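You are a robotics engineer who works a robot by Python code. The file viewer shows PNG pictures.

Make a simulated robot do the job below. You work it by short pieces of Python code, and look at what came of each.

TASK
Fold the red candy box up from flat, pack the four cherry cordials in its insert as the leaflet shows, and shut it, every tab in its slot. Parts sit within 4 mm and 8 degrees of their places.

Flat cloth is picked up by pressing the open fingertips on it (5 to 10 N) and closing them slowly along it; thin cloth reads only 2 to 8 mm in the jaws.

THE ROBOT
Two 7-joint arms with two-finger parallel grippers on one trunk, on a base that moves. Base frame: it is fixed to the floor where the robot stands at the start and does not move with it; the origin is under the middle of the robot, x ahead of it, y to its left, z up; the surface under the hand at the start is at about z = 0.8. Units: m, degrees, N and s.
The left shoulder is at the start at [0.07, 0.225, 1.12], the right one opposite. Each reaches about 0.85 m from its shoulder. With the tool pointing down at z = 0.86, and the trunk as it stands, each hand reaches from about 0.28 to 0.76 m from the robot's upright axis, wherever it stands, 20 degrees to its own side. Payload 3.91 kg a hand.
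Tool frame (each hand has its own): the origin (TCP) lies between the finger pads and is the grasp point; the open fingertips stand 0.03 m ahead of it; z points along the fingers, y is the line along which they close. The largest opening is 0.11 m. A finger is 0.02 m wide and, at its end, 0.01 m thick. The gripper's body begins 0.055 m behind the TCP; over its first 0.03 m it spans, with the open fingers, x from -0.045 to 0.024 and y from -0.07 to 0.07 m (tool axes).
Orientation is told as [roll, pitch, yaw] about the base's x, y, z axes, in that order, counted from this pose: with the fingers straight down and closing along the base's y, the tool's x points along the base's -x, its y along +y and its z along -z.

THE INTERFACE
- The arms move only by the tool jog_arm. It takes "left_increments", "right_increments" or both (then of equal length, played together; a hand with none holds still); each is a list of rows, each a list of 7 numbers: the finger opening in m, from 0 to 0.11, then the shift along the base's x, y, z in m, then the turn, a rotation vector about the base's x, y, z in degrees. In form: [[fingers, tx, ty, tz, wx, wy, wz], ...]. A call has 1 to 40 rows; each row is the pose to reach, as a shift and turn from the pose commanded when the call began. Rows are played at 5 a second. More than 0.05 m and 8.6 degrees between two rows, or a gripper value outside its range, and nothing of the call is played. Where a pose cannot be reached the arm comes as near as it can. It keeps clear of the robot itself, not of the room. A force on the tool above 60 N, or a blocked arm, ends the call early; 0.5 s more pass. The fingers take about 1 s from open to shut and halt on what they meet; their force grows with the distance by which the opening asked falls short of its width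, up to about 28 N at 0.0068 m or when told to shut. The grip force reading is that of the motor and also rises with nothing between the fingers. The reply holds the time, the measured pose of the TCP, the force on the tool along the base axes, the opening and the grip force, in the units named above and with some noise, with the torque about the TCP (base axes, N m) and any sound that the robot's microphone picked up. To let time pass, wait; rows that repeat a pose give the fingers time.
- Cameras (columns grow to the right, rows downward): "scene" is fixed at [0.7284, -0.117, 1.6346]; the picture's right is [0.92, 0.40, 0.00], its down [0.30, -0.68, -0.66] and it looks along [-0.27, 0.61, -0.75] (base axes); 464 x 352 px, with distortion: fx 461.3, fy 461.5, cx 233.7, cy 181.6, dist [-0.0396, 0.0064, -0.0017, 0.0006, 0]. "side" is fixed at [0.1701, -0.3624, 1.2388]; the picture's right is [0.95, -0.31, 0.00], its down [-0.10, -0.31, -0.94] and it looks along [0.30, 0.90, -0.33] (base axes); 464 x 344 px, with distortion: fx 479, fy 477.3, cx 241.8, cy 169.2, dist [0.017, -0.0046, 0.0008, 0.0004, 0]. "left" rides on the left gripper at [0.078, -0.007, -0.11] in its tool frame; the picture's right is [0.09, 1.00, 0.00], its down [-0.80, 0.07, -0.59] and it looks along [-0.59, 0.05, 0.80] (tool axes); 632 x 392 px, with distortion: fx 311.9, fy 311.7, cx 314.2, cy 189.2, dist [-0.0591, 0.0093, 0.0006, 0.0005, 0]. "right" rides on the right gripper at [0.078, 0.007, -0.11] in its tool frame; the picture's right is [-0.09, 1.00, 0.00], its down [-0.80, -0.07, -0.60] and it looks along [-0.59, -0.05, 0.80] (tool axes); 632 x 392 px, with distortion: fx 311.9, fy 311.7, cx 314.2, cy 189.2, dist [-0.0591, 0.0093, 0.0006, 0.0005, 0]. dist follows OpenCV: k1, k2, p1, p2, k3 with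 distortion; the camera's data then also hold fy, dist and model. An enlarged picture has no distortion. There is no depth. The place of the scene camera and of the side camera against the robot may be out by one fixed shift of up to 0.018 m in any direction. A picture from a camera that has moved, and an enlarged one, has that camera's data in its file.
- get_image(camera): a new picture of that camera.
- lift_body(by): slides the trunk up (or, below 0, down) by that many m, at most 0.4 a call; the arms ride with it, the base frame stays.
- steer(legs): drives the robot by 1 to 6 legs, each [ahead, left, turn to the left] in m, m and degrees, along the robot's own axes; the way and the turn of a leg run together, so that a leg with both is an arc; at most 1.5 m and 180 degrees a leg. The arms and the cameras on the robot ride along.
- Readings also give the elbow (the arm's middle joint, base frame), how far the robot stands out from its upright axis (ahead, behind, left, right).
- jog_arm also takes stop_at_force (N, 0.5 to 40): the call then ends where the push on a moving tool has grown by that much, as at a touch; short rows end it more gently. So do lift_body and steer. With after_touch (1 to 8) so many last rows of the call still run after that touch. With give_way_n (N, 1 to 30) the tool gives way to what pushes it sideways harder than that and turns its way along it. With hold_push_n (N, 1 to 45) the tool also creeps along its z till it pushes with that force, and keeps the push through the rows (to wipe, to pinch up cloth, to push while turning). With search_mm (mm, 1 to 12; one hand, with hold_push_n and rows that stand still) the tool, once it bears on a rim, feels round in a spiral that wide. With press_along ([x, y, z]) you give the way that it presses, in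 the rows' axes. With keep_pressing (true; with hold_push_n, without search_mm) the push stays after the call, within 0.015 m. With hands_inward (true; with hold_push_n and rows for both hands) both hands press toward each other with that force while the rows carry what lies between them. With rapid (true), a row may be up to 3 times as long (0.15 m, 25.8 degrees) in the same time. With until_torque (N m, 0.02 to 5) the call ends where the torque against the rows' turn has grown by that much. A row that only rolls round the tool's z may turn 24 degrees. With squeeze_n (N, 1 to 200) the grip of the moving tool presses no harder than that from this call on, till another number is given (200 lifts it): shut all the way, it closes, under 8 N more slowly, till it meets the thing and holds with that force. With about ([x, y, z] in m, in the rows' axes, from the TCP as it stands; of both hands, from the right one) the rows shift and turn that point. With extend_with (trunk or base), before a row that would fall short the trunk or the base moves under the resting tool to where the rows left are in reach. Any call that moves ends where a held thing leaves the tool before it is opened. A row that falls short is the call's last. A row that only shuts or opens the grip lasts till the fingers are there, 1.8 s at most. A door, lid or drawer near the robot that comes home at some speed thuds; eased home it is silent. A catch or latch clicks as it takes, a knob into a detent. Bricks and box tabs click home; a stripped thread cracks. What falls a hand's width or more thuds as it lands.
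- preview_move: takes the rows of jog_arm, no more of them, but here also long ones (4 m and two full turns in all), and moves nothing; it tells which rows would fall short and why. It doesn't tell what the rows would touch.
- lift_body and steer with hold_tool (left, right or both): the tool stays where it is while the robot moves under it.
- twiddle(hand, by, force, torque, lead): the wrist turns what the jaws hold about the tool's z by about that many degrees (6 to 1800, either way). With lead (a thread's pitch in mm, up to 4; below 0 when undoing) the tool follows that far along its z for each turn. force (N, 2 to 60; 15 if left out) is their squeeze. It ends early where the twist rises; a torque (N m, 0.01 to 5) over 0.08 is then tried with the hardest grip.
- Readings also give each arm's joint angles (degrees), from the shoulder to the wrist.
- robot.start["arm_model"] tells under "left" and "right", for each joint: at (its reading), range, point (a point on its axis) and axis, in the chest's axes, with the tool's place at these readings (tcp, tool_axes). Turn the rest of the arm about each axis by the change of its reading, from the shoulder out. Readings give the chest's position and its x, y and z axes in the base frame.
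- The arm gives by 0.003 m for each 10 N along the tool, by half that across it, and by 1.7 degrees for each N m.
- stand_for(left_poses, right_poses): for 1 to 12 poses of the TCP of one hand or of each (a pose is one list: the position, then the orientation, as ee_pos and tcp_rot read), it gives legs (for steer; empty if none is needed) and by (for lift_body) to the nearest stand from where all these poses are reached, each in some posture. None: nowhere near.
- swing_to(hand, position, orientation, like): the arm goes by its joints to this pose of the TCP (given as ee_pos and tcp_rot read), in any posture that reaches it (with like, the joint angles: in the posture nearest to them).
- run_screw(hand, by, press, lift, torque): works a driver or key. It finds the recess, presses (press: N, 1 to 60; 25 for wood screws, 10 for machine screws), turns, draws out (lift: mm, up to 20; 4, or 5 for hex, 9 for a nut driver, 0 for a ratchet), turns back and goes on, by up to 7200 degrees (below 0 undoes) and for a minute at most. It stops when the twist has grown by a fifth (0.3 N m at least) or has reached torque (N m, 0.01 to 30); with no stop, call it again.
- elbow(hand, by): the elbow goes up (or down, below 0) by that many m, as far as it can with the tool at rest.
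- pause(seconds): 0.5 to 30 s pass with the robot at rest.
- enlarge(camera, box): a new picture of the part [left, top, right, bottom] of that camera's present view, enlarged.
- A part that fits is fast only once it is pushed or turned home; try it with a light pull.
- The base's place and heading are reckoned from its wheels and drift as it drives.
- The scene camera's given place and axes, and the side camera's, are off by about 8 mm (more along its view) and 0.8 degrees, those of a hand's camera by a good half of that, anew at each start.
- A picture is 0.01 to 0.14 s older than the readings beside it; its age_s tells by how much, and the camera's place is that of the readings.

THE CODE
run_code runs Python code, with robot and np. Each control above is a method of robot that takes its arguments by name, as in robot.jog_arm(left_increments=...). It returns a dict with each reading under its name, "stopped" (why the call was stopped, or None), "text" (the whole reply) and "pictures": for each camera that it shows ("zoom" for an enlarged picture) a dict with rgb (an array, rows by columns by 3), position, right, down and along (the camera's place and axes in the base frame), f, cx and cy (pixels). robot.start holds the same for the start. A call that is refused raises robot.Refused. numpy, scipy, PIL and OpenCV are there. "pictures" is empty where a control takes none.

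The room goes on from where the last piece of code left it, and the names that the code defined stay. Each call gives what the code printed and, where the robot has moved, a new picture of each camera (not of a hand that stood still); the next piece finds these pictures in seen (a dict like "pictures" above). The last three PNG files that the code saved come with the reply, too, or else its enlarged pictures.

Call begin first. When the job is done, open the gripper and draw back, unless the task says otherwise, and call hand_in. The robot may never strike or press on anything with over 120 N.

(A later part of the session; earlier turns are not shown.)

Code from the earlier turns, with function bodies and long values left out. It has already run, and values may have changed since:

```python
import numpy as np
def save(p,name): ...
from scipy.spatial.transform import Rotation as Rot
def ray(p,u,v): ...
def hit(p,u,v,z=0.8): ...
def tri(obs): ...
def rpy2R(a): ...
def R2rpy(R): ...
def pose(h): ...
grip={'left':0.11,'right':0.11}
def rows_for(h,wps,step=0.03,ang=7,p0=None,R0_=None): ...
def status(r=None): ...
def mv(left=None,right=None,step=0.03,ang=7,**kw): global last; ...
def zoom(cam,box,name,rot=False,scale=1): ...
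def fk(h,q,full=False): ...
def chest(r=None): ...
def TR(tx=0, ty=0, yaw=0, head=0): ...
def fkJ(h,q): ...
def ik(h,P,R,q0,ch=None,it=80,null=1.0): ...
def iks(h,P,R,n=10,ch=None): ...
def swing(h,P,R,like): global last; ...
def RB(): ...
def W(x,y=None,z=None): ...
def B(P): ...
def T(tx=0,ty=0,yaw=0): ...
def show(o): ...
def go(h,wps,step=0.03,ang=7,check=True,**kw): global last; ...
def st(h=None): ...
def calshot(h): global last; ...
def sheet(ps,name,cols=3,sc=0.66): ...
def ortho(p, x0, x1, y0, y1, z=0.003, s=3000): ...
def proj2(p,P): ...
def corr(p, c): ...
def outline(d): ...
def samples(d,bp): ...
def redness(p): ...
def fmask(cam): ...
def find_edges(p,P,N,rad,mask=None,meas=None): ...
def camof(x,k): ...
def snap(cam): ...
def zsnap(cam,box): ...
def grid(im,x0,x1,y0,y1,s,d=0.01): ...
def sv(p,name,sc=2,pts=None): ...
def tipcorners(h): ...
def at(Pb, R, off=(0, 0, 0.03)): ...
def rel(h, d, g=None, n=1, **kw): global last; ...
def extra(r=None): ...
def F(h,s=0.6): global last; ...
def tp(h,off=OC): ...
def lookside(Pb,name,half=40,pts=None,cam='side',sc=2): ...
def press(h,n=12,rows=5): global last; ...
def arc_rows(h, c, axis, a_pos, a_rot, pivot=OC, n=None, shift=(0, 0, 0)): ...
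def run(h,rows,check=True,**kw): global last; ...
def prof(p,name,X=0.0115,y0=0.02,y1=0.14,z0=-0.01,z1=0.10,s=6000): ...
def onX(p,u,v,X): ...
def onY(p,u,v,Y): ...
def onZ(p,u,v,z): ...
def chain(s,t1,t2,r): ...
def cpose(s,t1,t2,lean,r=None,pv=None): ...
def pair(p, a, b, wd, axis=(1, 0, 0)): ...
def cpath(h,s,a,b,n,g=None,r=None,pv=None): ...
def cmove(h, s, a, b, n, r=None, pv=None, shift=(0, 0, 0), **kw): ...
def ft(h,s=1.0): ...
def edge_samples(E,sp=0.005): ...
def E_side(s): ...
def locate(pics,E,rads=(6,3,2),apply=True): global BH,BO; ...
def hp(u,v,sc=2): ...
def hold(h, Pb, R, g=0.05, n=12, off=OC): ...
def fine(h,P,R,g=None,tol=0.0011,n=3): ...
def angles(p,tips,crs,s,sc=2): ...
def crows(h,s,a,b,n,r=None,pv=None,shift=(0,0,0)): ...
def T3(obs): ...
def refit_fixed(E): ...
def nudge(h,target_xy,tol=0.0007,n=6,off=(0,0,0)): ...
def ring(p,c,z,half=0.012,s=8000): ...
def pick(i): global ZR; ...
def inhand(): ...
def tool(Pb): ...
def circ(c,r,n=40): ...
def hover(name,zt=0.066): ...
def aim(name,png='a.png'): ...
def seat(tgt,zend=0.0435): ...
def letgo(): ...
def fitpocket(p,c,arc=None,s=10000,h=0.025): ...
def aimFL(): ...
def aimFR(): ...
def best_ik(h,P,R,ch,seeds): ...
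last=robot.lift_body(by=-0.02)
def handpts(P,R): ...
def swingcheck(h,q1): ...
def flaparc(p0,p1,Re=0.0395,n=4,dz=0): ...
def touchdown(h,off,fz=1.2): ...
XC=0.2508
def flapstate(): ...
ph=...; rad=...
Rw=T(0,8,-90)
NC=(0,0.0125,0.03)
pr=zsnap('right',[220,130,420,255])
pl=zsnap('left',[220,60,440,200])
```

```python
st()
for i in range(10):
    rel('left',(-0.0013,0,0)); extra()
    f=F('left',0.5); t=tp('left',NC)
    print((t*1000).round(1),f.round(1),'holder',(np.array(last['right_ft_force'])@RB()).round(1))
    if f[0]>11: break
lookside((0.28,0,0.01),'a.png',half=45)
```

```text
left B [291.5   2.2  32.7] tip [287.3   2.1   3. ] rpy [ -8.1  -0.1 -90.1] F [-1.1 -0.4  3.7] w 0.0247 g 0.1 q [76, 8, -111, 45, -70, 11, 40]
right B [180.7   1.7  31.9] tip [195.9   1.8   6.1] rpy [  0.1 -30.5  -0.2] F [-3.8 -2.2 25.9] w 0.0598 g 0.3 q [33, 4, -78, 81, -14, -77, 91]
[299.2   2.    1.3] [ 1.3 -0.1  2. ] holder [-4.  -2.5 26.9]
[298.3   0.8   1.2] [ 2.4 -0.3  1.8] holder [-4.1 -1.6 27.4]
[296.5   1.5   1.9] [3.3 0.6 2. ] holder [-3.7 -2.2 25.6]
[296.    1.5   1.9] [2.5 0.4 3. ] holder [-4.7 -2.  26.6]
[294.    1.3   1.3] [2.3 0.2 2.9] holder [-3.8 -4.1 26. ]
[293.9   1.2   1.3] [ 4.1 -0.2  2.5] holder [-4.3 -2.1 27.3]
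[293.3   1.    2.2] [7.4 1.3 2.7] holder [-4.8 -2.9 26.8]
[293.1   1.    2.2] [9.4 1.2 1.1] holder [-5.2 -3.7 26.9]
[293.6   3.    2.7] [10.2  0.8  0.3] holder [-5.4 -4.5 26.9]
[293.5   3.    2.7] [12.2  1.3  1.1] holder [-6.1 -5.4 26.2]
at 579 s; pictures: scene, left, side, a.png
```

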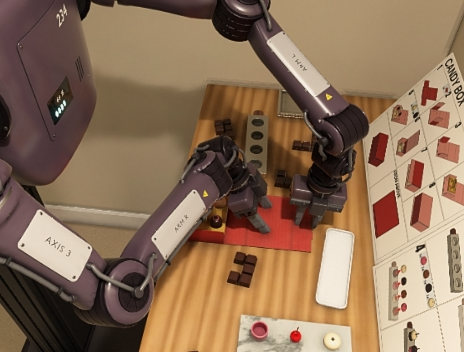

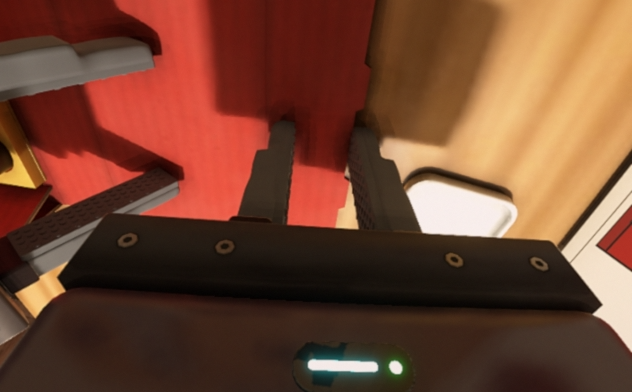

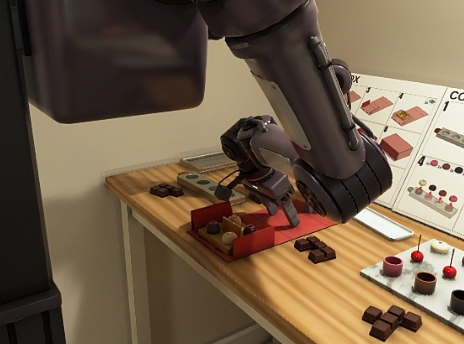

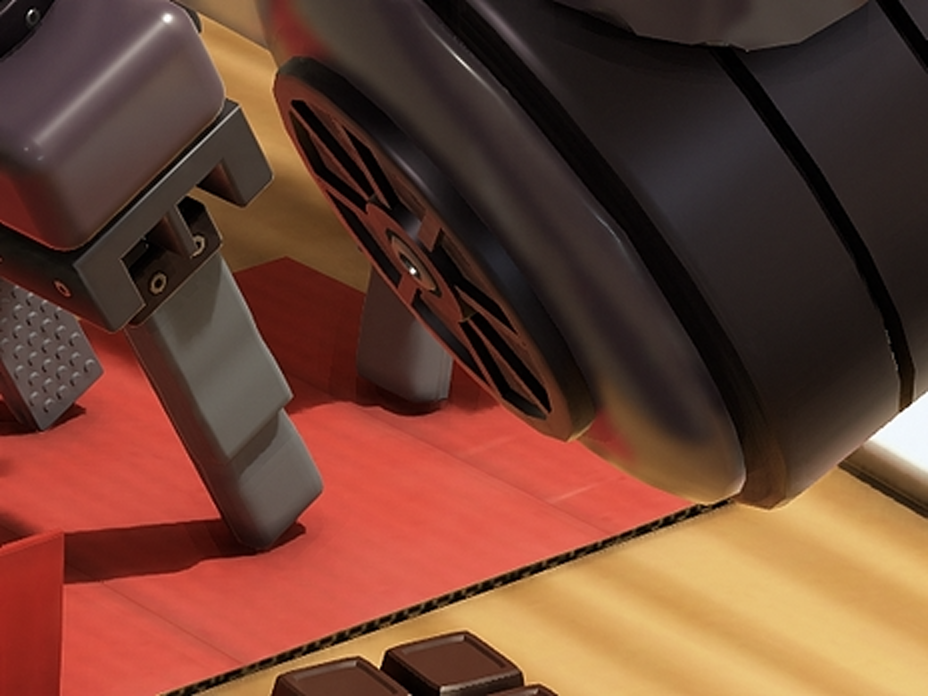

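```python
rel('left',(-0.001,0,0)); flapstate()
r,t=flaparc(2,8,Re=0.043,n=2)
r,t=flaparc(8,15,Re=0.043,n=2)
p=snap('left'); sv(p,'a.png',1)
```

```text
phi 3 r 42.5 radial 13.6 tang -0.9 holder [-7.2 -3.8 26.9]
phi 8 r 40.9 radial 14.2 tang -1.6 holder [-6.3 -3.4 27.3]
phi 15 r 42.8 radial 14.1 tang -3.1 holder [-5.7 -2.8 28. ]
at 582 s; pictures: scene, left, side, a.png
```

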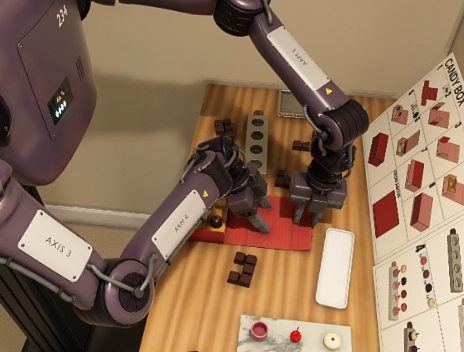

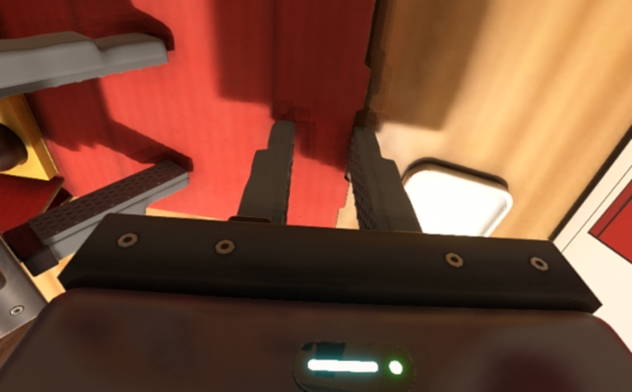

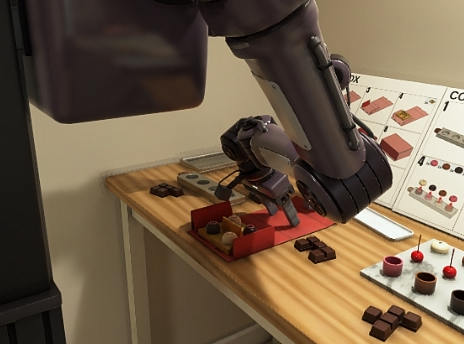

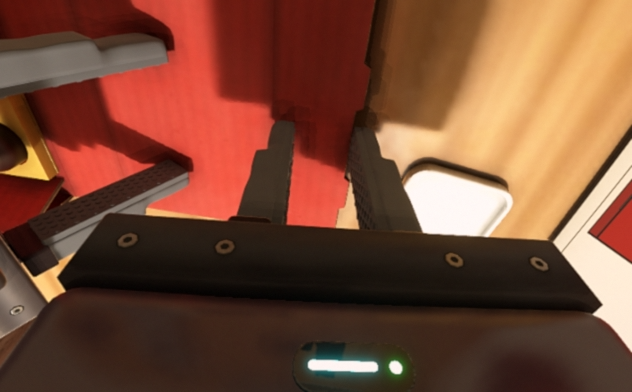

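```python
r,t=flaparc(15,25,Re=0.043,n=3)
r,t=flaparc(25,35,Re=0.043,n=3,dz=-0.001)
r,t=flaparc(35,45,Re=0.043,n=3,dz=-0.001)
```

```text
phi 25 r 42.5 radial 13.2 tang -3.7 holder [-5.5 -3.  26.4]
phi 39 r 34.8 radial 0.6 tang -0.1 holder [-4.8 -3.7 25.5]
phi 50 r 34.2 radial 0.7 tang -0.9 holder [-5.1 -3.2 25.3]
at 587 s; pictures: scene, left, side
```

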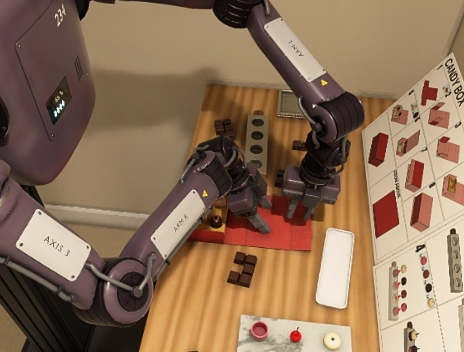

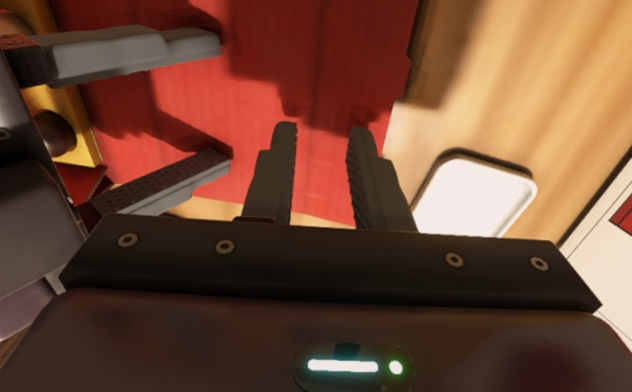

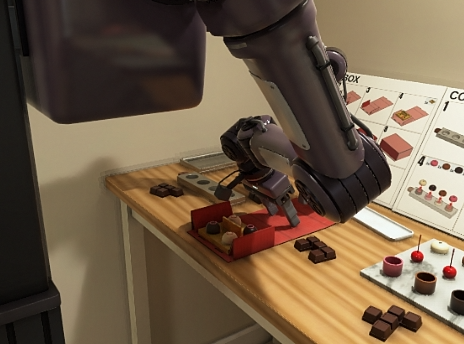

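```python
st()
lookside((0.275,-0.05,0.005),'a.png',half=30,cam='scene')
p=snap('left'); sv(p,'b.png',2)
```

```text
left B [264.6  -1.   58.2] tip [260.4  -1.   28.5] rpy [ -8.1  -0.1 -90.2] F [1.1 0.3 0. ] w 0.0252 g 0.1 q [79, 16, -109, 62, -71, 7, 48]
right B [180.8   2.8  32.3] tip [196.    2.8   6.5] rpy [  0.2 -30.5  -0.2] F [-5.1 -3.2 25.3] w 0.0598 g 0.6 q [33, 4, -78, 81, -14, -77, 91]
at 587 s; pictures: a.png, b.png
```

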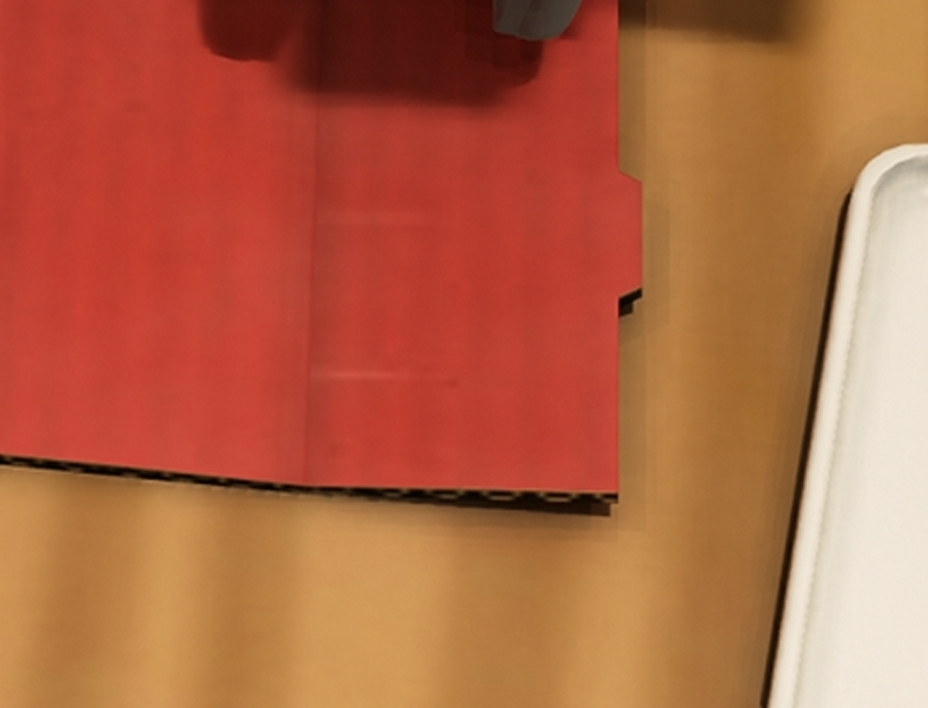

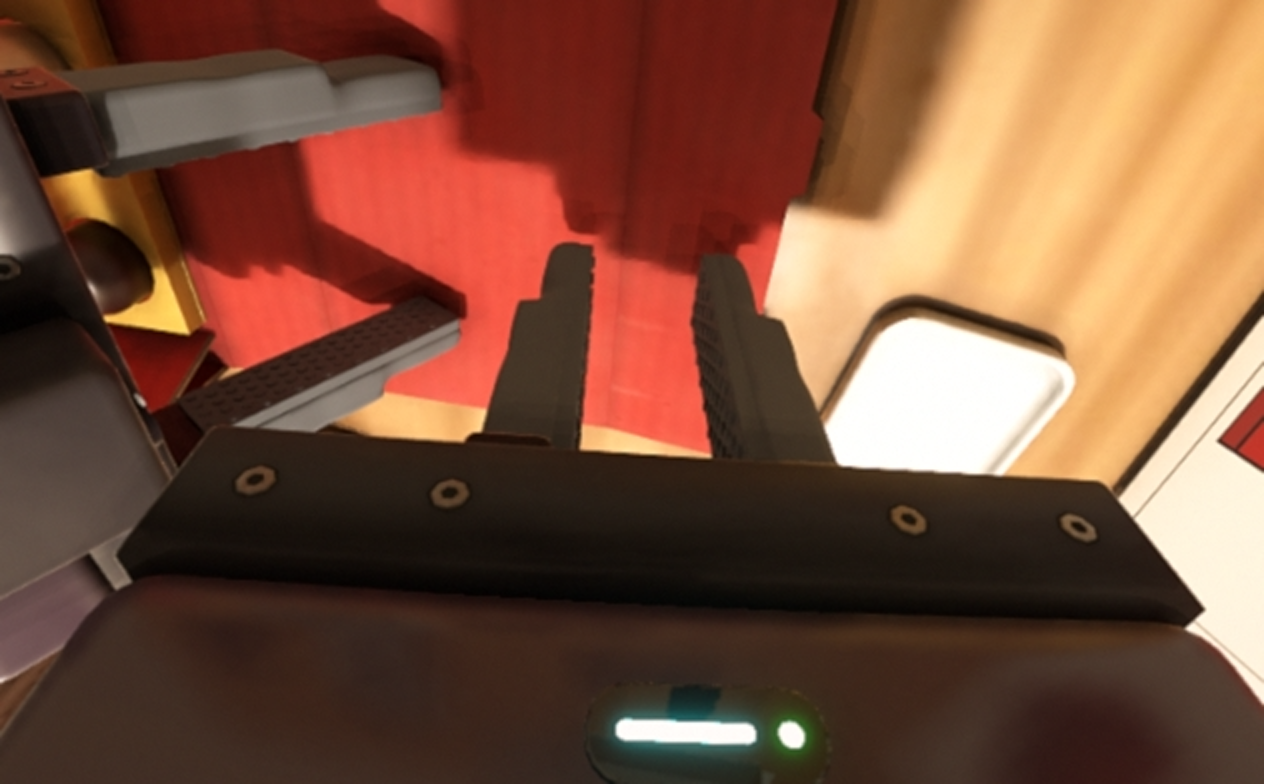

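```python
Rw=T(0,10,-90)
go('left',[(at((0.301,0.001,0.028),Rw,NC),Rw,0.025),(at((0.301,0.001,0.008),Rw,NC),Rw,0.025)],step=0.012)
nudge('left',(0.300,0.001),off=NC,n=3)
touchdown('left',NC)
for i in range(10):
    rel('left',(-0.0016,0,0)); extra()
    f=F('left',0.5); t=tp('left',NC)
    print((t*1000).round(1),f.round(1),'holder',(np.array(last['right_ft_force'])@RB()).round(1))
    if f[0]>8.5: break
p=snap('left'); sv(p,'b.png',2)
```

```text
nudged 2 [300.9   1.    8.5]
down [299.2   0.3   2.3] [-1.5  1.5  3.4]
[299.1   0.4   2.3] [-0.2  0.2  3.2] holder [-3.  -2.7 25.7]
[298.6   0.5   1.3] [1.4 0.7 2.5] holder [-3.7 -2.7 27. ]
[297.5   1.    2.2] [2.1 0.2 3.3] holder [-2.9 -1.7 25.9]
[296.3   1.1   2.1] [ 2.2 -1.5  2.4] holder [-4.  -1.1 25. ]
[292.9   0.1   0.5] [2.7 0.6 2.8] holder [-4.3 -2.4 26.3]
[293.4   0.7   2. ] [ 4.7 -0.5  3.1] holder [-3.4 -1.8 26.7]
[293.    0.6   2. ] [6.1 0.8 1. ] holder [-4.6 -2.1 27.6]
[292.3   0.7   2.4] [ 8.9 -0.5  0.2] holder [-5.5 -3.3 26.1]
at 604 s; pictures: scene, left, side, b.png
```

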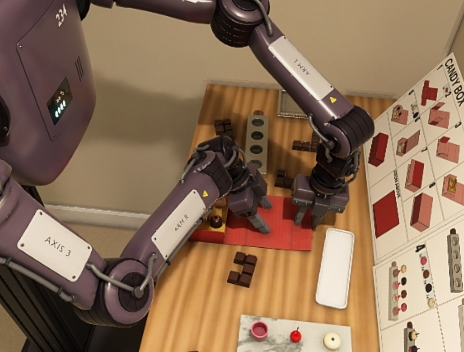

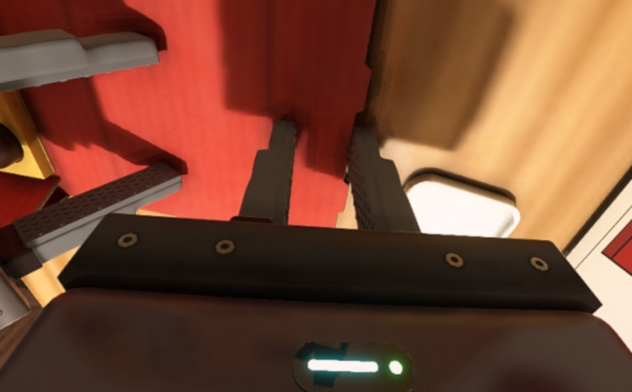

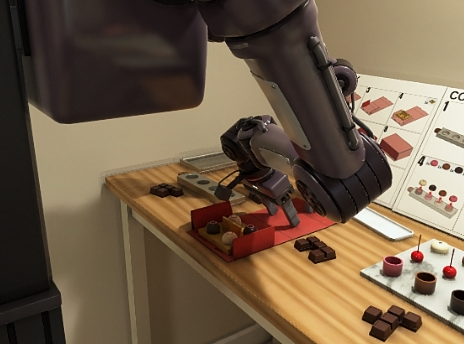

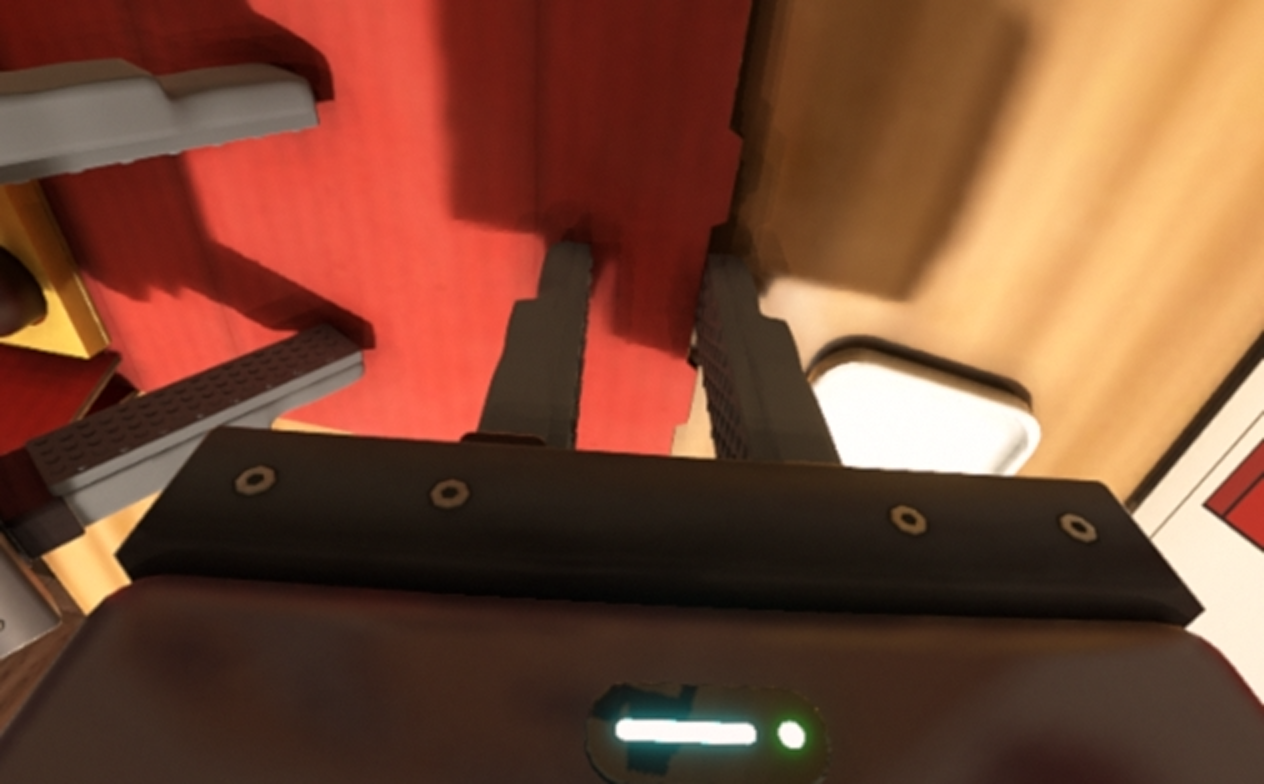

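```python
def path_rows(h,pts,pivot):
    # pts: list of (dX,dY,dz, d_lean) of the tool point 'pivot' from where it stands; d_lean about box Y
    P,R=pose(h); pv=np.array(pivot,float); ax=RB()@np.array([0,1,0.]); rows=[]
    for dx,dy,dz,dl in pts:
        Ri=Rot.from_rotvec(ax*np.radians(dl)).as_matrix()@R
        d=RB()@np.array([dx,dy,dz])+R@pv-Ri@pv
        rows.append([grip[h],*map(float,d),*map(float,ax*dl)])
    return rows
# sign check
print((Rot.from_rotvec(RB()@np.array([0,1,0.])*np.radians(10)).as_matrix()@T(0,10,-90)-T(0,20,-90)).round(3))
rel('left',(-0.0015,0,-0.0005)); flapstate()
n=12; a0=np.radians(6); pts=[]
for i in range(1,n+1):
    a=np.radians(6+42*i/n); s=i/n
    pts.append((0.043*(np.cos(a)-np.cos(a0)),0,0.043*(np.sin(a)-np.sin(a0))-0.003*s,12*s))
run('left',path_rows('left',pts,NC)); flapstate(); st('left')
lookside((0.27,-0.03,0.02),'a.png',half=35,cam='scene')
```

```text
[[-0.  0.  0.]
 [ 0.  0. -0.]
 [ 0.  0. -0.]]
phi 3 r 41.2 radial 12.3 tang 2.6 holder [-4.5 -1.5 27.2]
phi 45 r 34.7 radial 3.3 tang -1.6 holder [-3.2 -2.5 25.9]
left B [274.9   0.8  57.3] tip [263.9   0.8  29.4] rpy [-21.6   0.1 -89.9] F [ 3.5 -0.2  1.2] w 0.0255 g 2.0 q [79, -5, -135, 30, -74, 44, 38]
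at 608 s; pictures: scene, left, side, a.png
```

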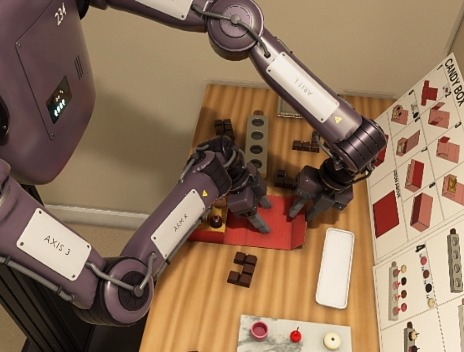

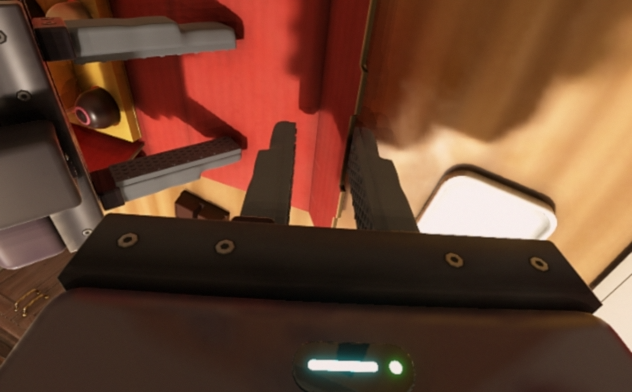

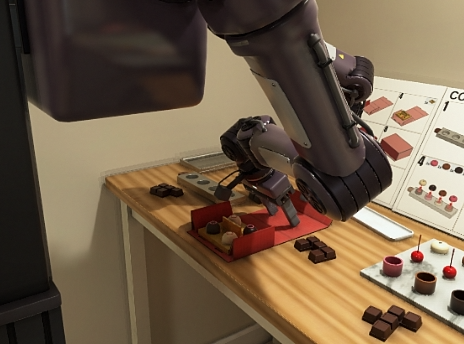

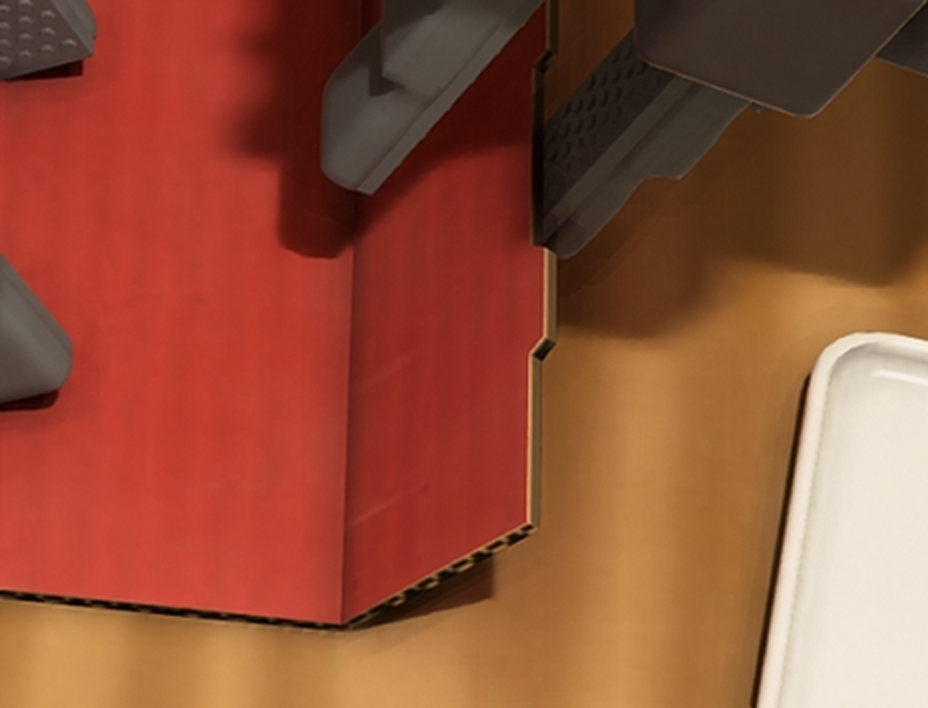

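```python
print('elbow',(B(np.array(last['left_elbow']))*1000).round() if 'left_elbow' in last else [k for k in last])
def flapto(ph1,r1,dl,step=4):
    t=tp('left',NC); ph0=np.degrees(np.arctan2(t[2]-0.0015,t[0]-XC)); r0=np.hypot(t[2]-0.0015,t[0]-XC)
    n=int(np.ceil(abs(ph1-ph0)/step)); pts=[]
    for i in range(1,n+1):
        s=i/n; a=np.radians(ph0+(ph1-ph0)*s); r=r0+(r1-r0)*s
        pts.append((XC+r*np.cos(a)-t[0],0,0.0015+r*np.sin(a)-t[2],dl*s))
    run('left',path_rows('left',pts,NC),stop_at_force=15); flapstate(); st('left')
    print('elbow',(B(np.array(last['left_elbow']))*1000).round())
flapto(95,0.032,4)
lookside((0.25,-0.03,0.02),'a.png',half=35,cam='scene')
```

```text
elbow [103.  72. 430.]
phi 97 r 31.2 radial -0.4 tang -3.0 holder [-2.8 -3.3 26.6]
left B [248.8  -0.3  63.9] tip [235.7  -0.3  36.9] rpy [-25.8   0.1 -90. ] F [ 3. -0.  0.] w 0.0257 g 1.4 q [82, -1, -133, 39, -75, 44, 40]
elbow [110.  91. 444.]
at 612 s; pictures: scene, left, side, a.png
```

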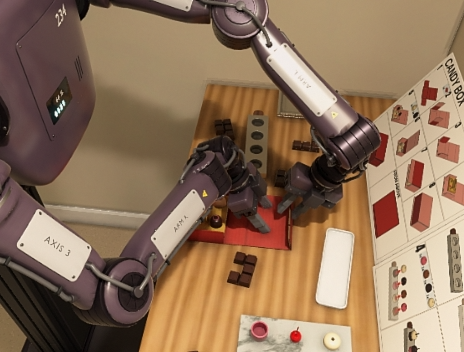

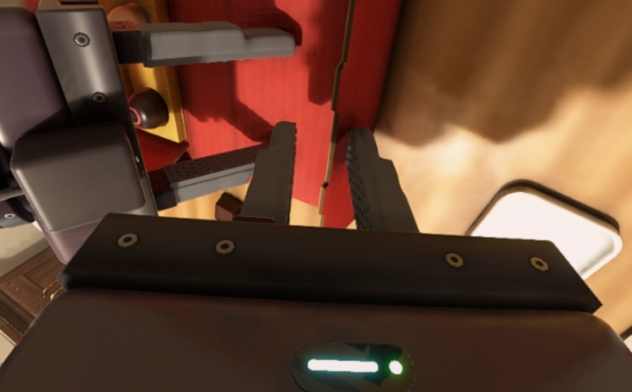

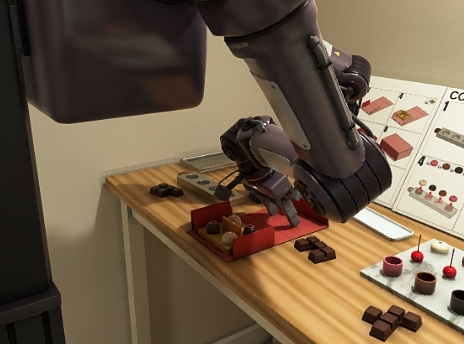

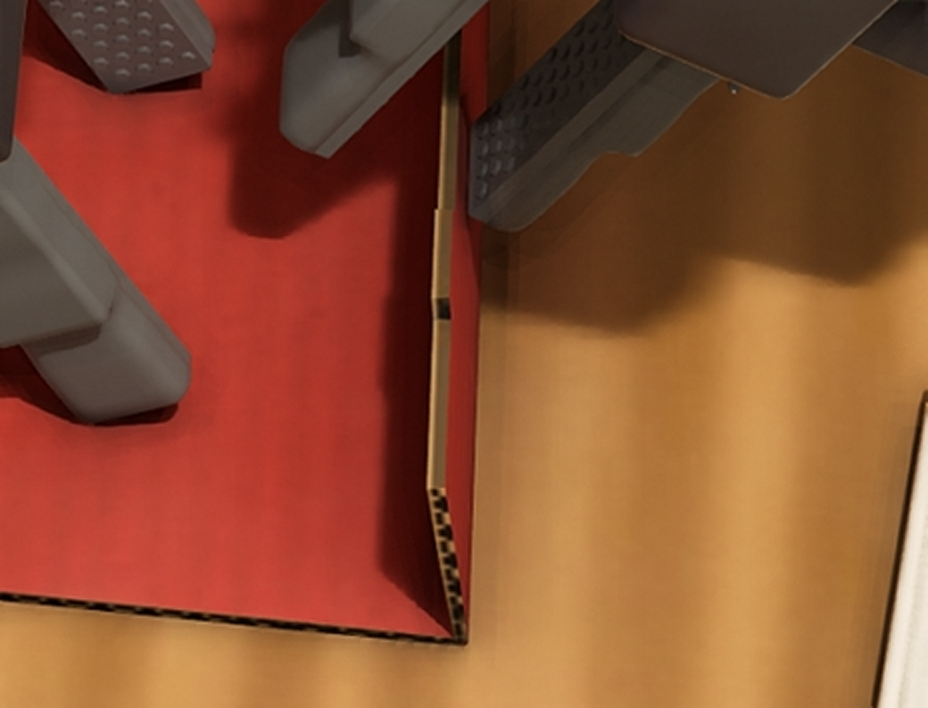

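```python
flapto(128,0.031,10)
lookside((0.25,-0.03,0.02),'a.png',half=35,cam='scene')
pB=snap('left')
flapto(78,0.034,-4,step=8)
pS=lookside((0.25,-0.03,0.02),'b.png',half=35,cam='scene')
```

```text
PREVIEW left hand would fall short: row 7, 8 (row 7: joint 3 at its end (1 is at the shoulder); short by 0.004 m and 4.0 degrees; another posture of the arm reaches the last pose; with extend_with the robot looks for a place from which the rows are in reach)
Traceback (most recent call last):
  File "code110", line 1, in <module>
    flapto(128,0.031,10)
    ~~~~~~^^^^^^^^^^^^^^
  File "code109", line 8, in flapto
    run('left',path_rows('left',pts,NC),stop_at_force=15); flapstate(); st('left')
    ~~~^^^^^^^^^^^^^^^^^^^^^^^^^^^^^^^^^^^^^^^^^^^^^^^^^^
  File "code24", line 18, in run
    if 'every row is in reach' not in t: print('PREVIEW',t); raise RuntimeError('unreachable')
                                                             ^^^^^^^^^^^^^^^^^^^^^^^^^^^^^^^^^
RuntimeError: unreachable
at 612 s; pictures: scene, side
```

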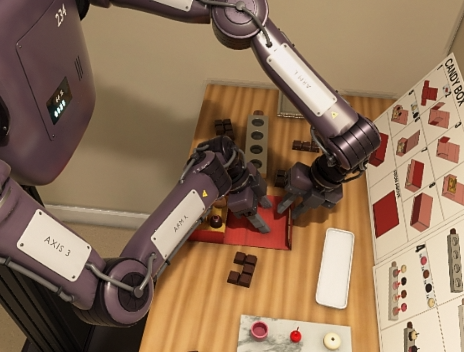

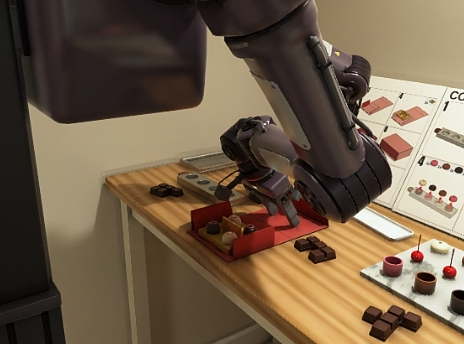

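```python
flapto(128,0.031,2)
lookside((0.25,-0.03,0.02),'a.png',half=35,cam='scene')
pB=snap('left')
flapto(78,0.034,-2,step=8)
pS=lookside((0.25,-0.03,0.02),'b.png',half=35,cam='scene')
```

```text
phi 126 r 31.9 radial -1.9 tang -3.6 holder [-3.3 -2.4 25.7]
left B [234.9   0.4  58.7] tip [220.9   0.5  32.1] rpy [-27.7   0.1 -90.1] F [4.  0.  0.6] w 0.0255 g 1.6 q [81, 0, -132, 41, -76, 43, 40]
elbow [113.  92. 441.]
phi 84 r 35.0 radial -0.6 tang 0.2 holder [-2.  -1.7 25.2]
left B [256.7  -0.7  67.7] tip [243.5  -0.6  40.7] rpy [-26.    0.2 -90.1] F [-0.3  0.4 -0.6] w 0.0251 g 0.0 q [82, -4, -139, 36, -73, 51, 41]
elbow [109.  74. 442.]
at 616 s; pictures: scene, left, side, a.png, b.png
```

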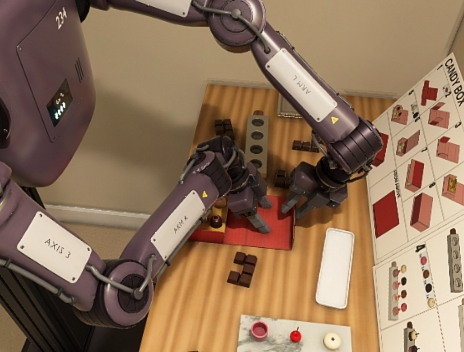

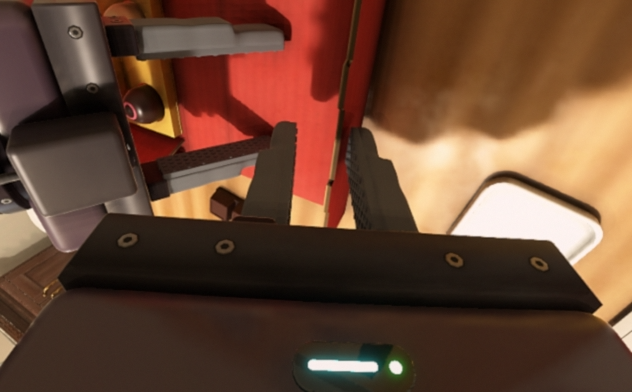

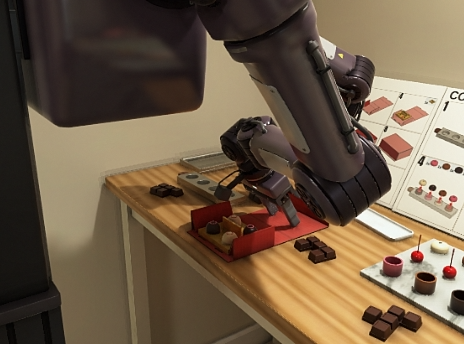

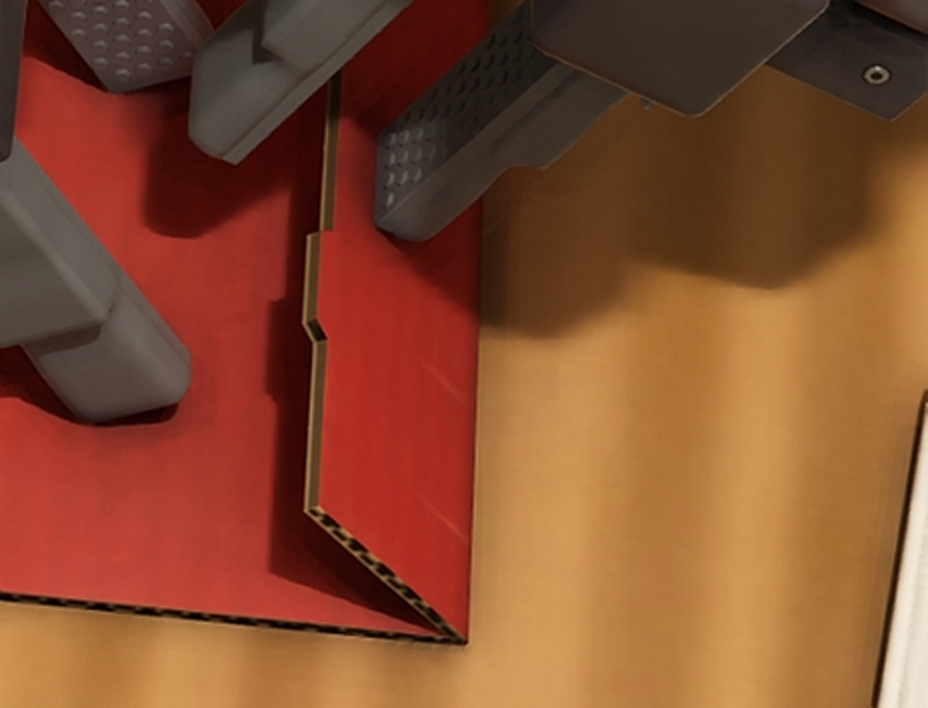

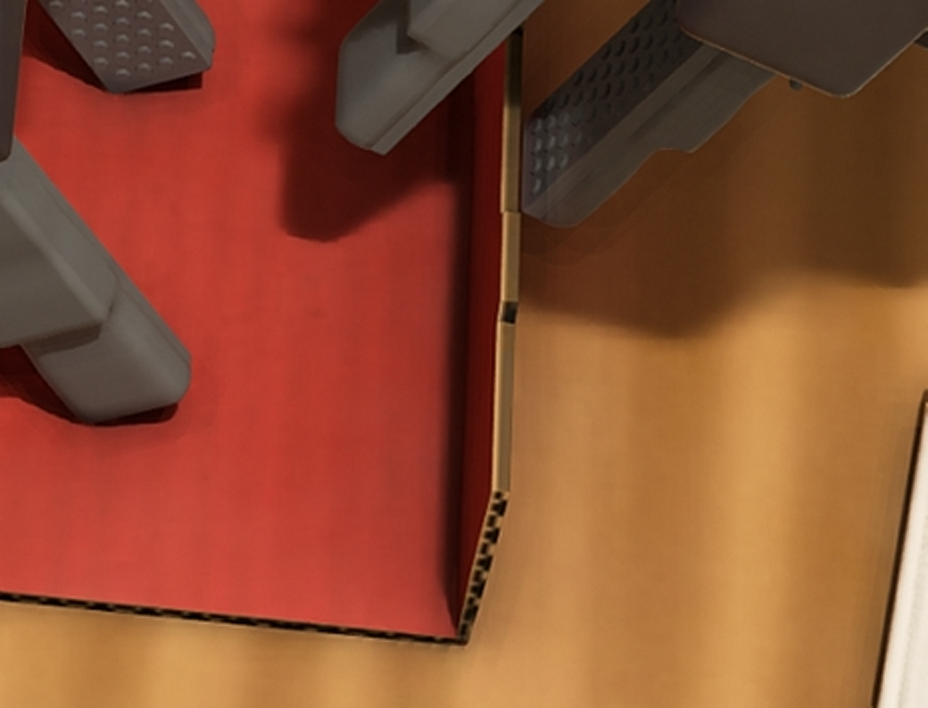

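```python
print(pS['rgb'].shape)
for nm,a,b in [('rest',(460,638),(500,492)),('bent',(462,638),(311,510)),('100',(461,638),(436,489))]:
    A=onY(pS,*hp(*a,2),-0.0745); Bp=onY(pS,*hp(*b,2),-0.0745)
    print(nm,A,Bp, np.degrees(np.arctan2((Bp-A)[2],(Bp-A)[0])))
```

```text
(354, 464, 3)
rest [ 0.2518 -0.0745  0.0056] [ 0.2537 -0.0745  0.0473] 87.42432849107458
bent [ 0.2521 -0.0745  0.0056] [ 0.225  -0.0745  0.0373] 130.58273837131827
100 [ 0.2519 -0.0745  0.0056] [ 0.2438 -0.0745  0.0464] 101.33552145863973
at 616 s; pictures: none, as the robot has not moved
```

```python
flapto(100,0.032,0,step=8)
flapto(138,0.031,1)
pa=lookside((0.25,-0.03,0.02),'a.png',half=35,cam='scene')
flapto(84,0.034,-3,step=8)
pS=lookside((0.25,-0.03,0.02),'b.png',half=35,cam='scene')
```

```text
phi 99 r 33.6 radial -0.2 tang -1.0 holder [-2.8 -2.6 26.4]
left B [247.2  -0.3  66.1] tip [234.1  -0.2  39.1] rpy [-25.9   0.3 -90.2] F [ 1. -0.  0.] w 0.0252 g 0.3 q [83, -1, -134, 42, -74, 45, 42]
elbow [114.  93. 449.]
phi 136 r 31.2 radial 0.5 tang -4.0 holder [-2.6 -2.4 25.5]
left B [230.6  -0.   54.6] tip [217.2   0.   27.8] rpy [-26.6   0.2 -90. ] F [2.5 0.5 3.2] w 0.0252 g 0.1 q [83, 2, -131, 47, -73, 41, 45]
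elbow [113. 110. 445.]
phi 84 r 35.4 radial -0.4 tang 0.0 holder [-3.3 -2.3 26.7]
left B [255.6   1.3  68.2] tip [243.3   1.5  40.8] rpy [-24.2   0.3 -90.1] F [-0.1  0.1 -0.4] w 0.025 g 0.1 q [83, 0, -133, 42, -73, 43, 43]
elbow [111.  95. 448.]
at 624 s; pictures: scene, side, a.png, b.png
```

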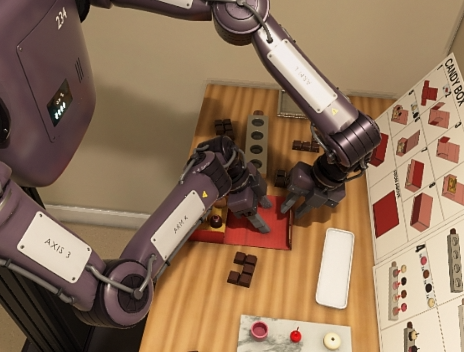

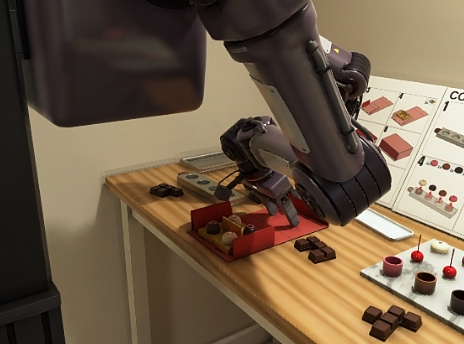

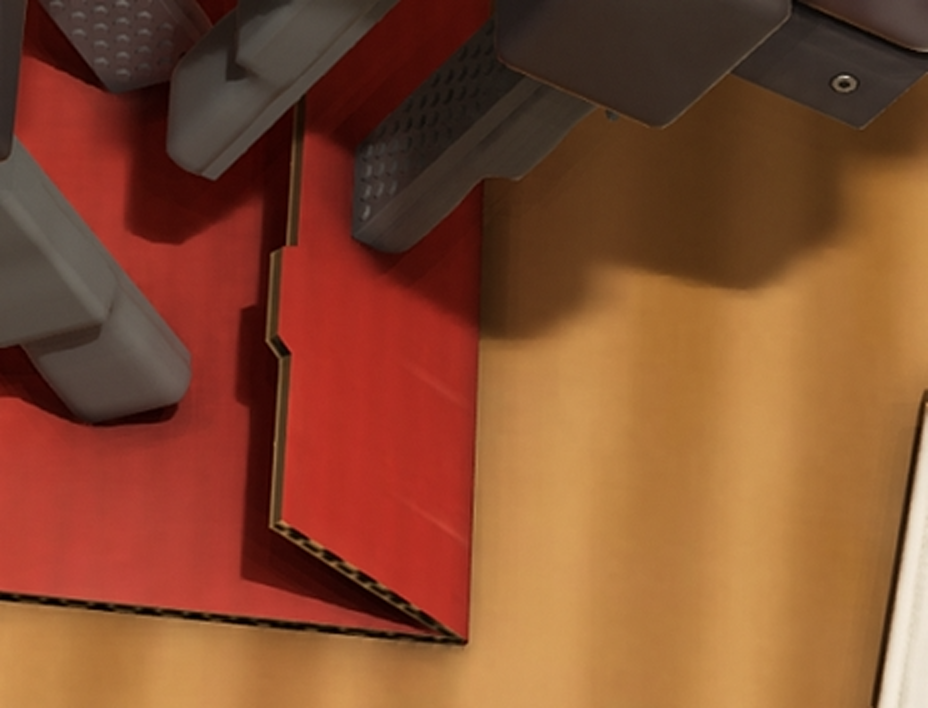

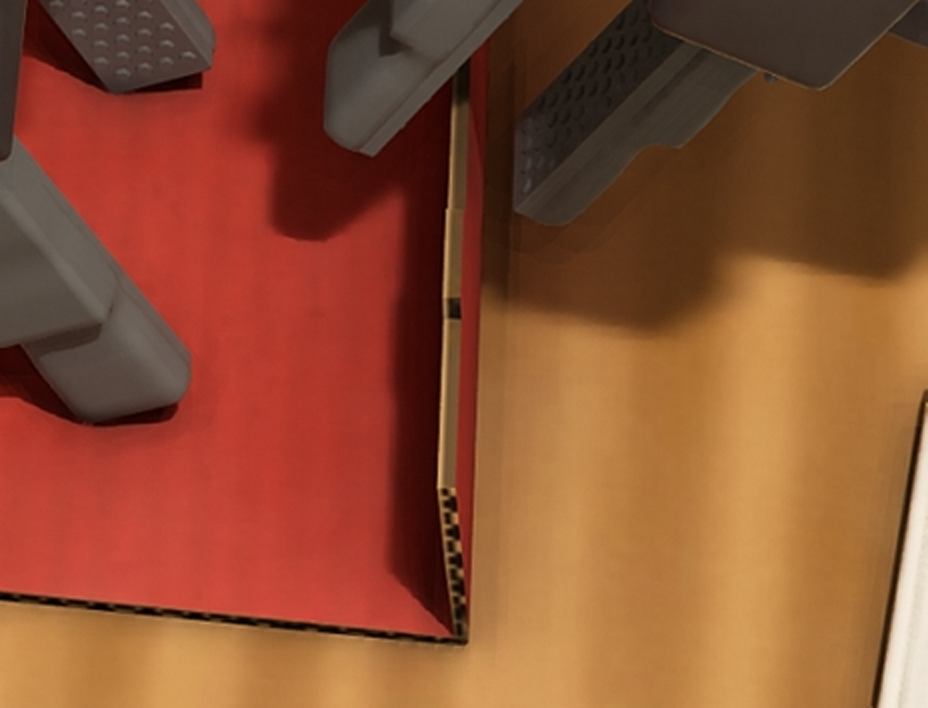

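```python
for nm,a,b in [('rest',(461,638),(447,489)),('bent',(462,638),(276,523))]:
    A=onY(pS,*hp(*a,2),-0.0745); Bp=onY(pS,*hp(*b,2),-0.0745)
    print(nm,A,Bp, np.degrees(np.arctan2((Bp-A)[2],(Bp-A)[0])))
print(robot.start['arm_model']['left'])
```

```text
rest [ 0.2519 -0.0745  0.0056] [ 0.2454 -0.0745  0.0467] 98.9741644706914
bent [ 0.2521 -0.0745  0.0056] [ 0.2198 -0.0745  0.0327] 139.96304440607668
{'at': [-2.33, 146.69, -4.34, 88.19, -83.85, 56.81, 90.54], 'range': [[-66.0, 170.0], [-23.0, 147.0], [-147.0, 147.0], [2.0, 144.0], [-84.0, 84.0], [-115.0, 115.0], [-172.0, 172.0]], 'point': [[0.0665, 0.1525, 0.0007], [0.0665, 0.2225, 0.0009], [0.0693, 0.2718, 0.0762], [0.0958, 0.388, 0.2502], [0.3795, 0.4218, 0.2521], [0.3803, 0.4847, 0.2112], [0.3807, 0.4849, 0.1562]], 'axis': [[0.0, -1.0, -0.0022], [0.9993, 0.0001, -0.0376], [-0.0314, -0.5473, -0.8363], [-0.0962, 0.8345, -0.5425], [0.0, -0.545, -0.8384], [-0.9999, 0.0092, -0.006], [-0.006, -0.0027, 1.0]], 'slides': [False, False, False, False, False, False, False], 'tcp': [0.3815, 0.4852, 0.0212], 'tool_axes': [[-1.0, -0.0003, -0.006], [-0.0003, 1.0, 0.0027], [0.006, 0.0027, -1.0]]}
at 624 s; pictures: none, as the robot has not moved
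```

```python
P,R=pose('left')
go('left',[(P+RB()@np.array([0.012,0,0.03]),R,0.025),(at((0.275,0.0,0.11),T(0,10,-90)),T(0,10,-90),0.025)],step=0.02,ang=5); st()
for nm,R in [('yaw90 l40',T(40,0,90)),('yaw90 l30',T(30,0,90)),('yaw0 l45',T(45,0,0)),('yaw0 l45 p-15',T(45,-15,0)),('yaw45',T(40,0,45))]:
    P=at((0.04,-0.074,0.045),R)
    print(nm)
    for q,m,el in iks('right',P,R,n=8)[:3]: print('   ',q.round(),round(m),B(el).round(2))
    q,e,m,pts=ik('right',P,R,np.array(last['right_joint angles'])); print('   from now',q.round(),round(e,4),round(m),B(pts[3]).round(2))
```

```text
left B [278.7  -1.1 137.7] tip [273.7  -1.4 108.1] rpy [ -9.7  -0.5 -90.1] F [-0.1 -0.7 -0.3] w 0.025 g 0.0 q [94, 15, -120, 68, -70, 23, 54]
right B [180.9   3.   32.3] tip [196.1   3.1   6.5] rpy [  0.2 -30.6  -0.2] F [-3.4 -3.3 25.3] w 0.0598 g 0.3 q [33, 4, -78, 82, -14, -78, 91]
yaw90 l40
    [ 20.  40. -60. 114. -51. -24.  34.] 30 [-0.1  -0.52  0.27]
    [ 30.  43. -72. 114. -44. -21.  38.] 30 [-0.07 -0.53  0.3 ]
    [ 41.  44. -84. 115. -38. -18.  43.] 29 [-0.04 -0.53  0.32]
   from now [ 47.  44. -92. 115. -34. -17.  45.] 0.0 29 [-0.02 -0.54  0.34]
yaw90 l30
    [ 48.  38. -88. 115. -49. -26.  55.] 29 [-0.   -0.51  0.33]
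    [  67.   35. -109.  116.  -37.  -21.   64.] 28 [ 0.04 -0.5   0.39]
   from now [ 45.  37. -84. 115. -51. -27.  54.] 0.0 29 [-0.01 -0.51  0.32]
yaw0 l45
    [ 10.  38. -49. 112. -53. -21. 115.] 31 [-0.13 -0.51  0.26]
    [ 24.  44. -67. 113. -42. -16. 122.] 31 [-0.09 -0.54  0.29]
    [  59.   45. -108.  115.  -20.   -9.  137.] 29 [-0.   -0.54  0.37]
   from now [  7.  36. -45. 112. -55. -22. 114.] 0.0 29 [-0.15 -0.5   0.25]
yaw0 l45 p-15
    [-20.  20. -22. 116. -54. -36.  78.] 28 [-0.27 -0.43  0.22]
    [  7.  45. -58. 118. -30. -25.  98.] 26 [-0.15 -0.54  0.27]
    [ 34.  50. -89. 119. -16. -22. 110.] 25 [-0.07 -0.56  0.32]
   from now [  3.  43. -52. 118. -33. -26.  96.] 0.0 26 [-0.17 -0.53  0.27]
yaw45
    [ 30.  43. -71. 114. -45. -21.  83.] 30 [-0.07 -0.53  0.3 ]
    [ 45.  44. -89. 115. -36. -17.  89.] 29 [-0.03 -0.54  0.33]
    [ 12.  36. -50. 113. -57. -27.  74.] 27 [-0.13 -0.5   0.25]
   from now [ 22.  41. -62. 114. -50. -23.  80.] 0.0 30 [-0.09 -0.52  0.28]
at 626 s; pictures: scene, left, side
```

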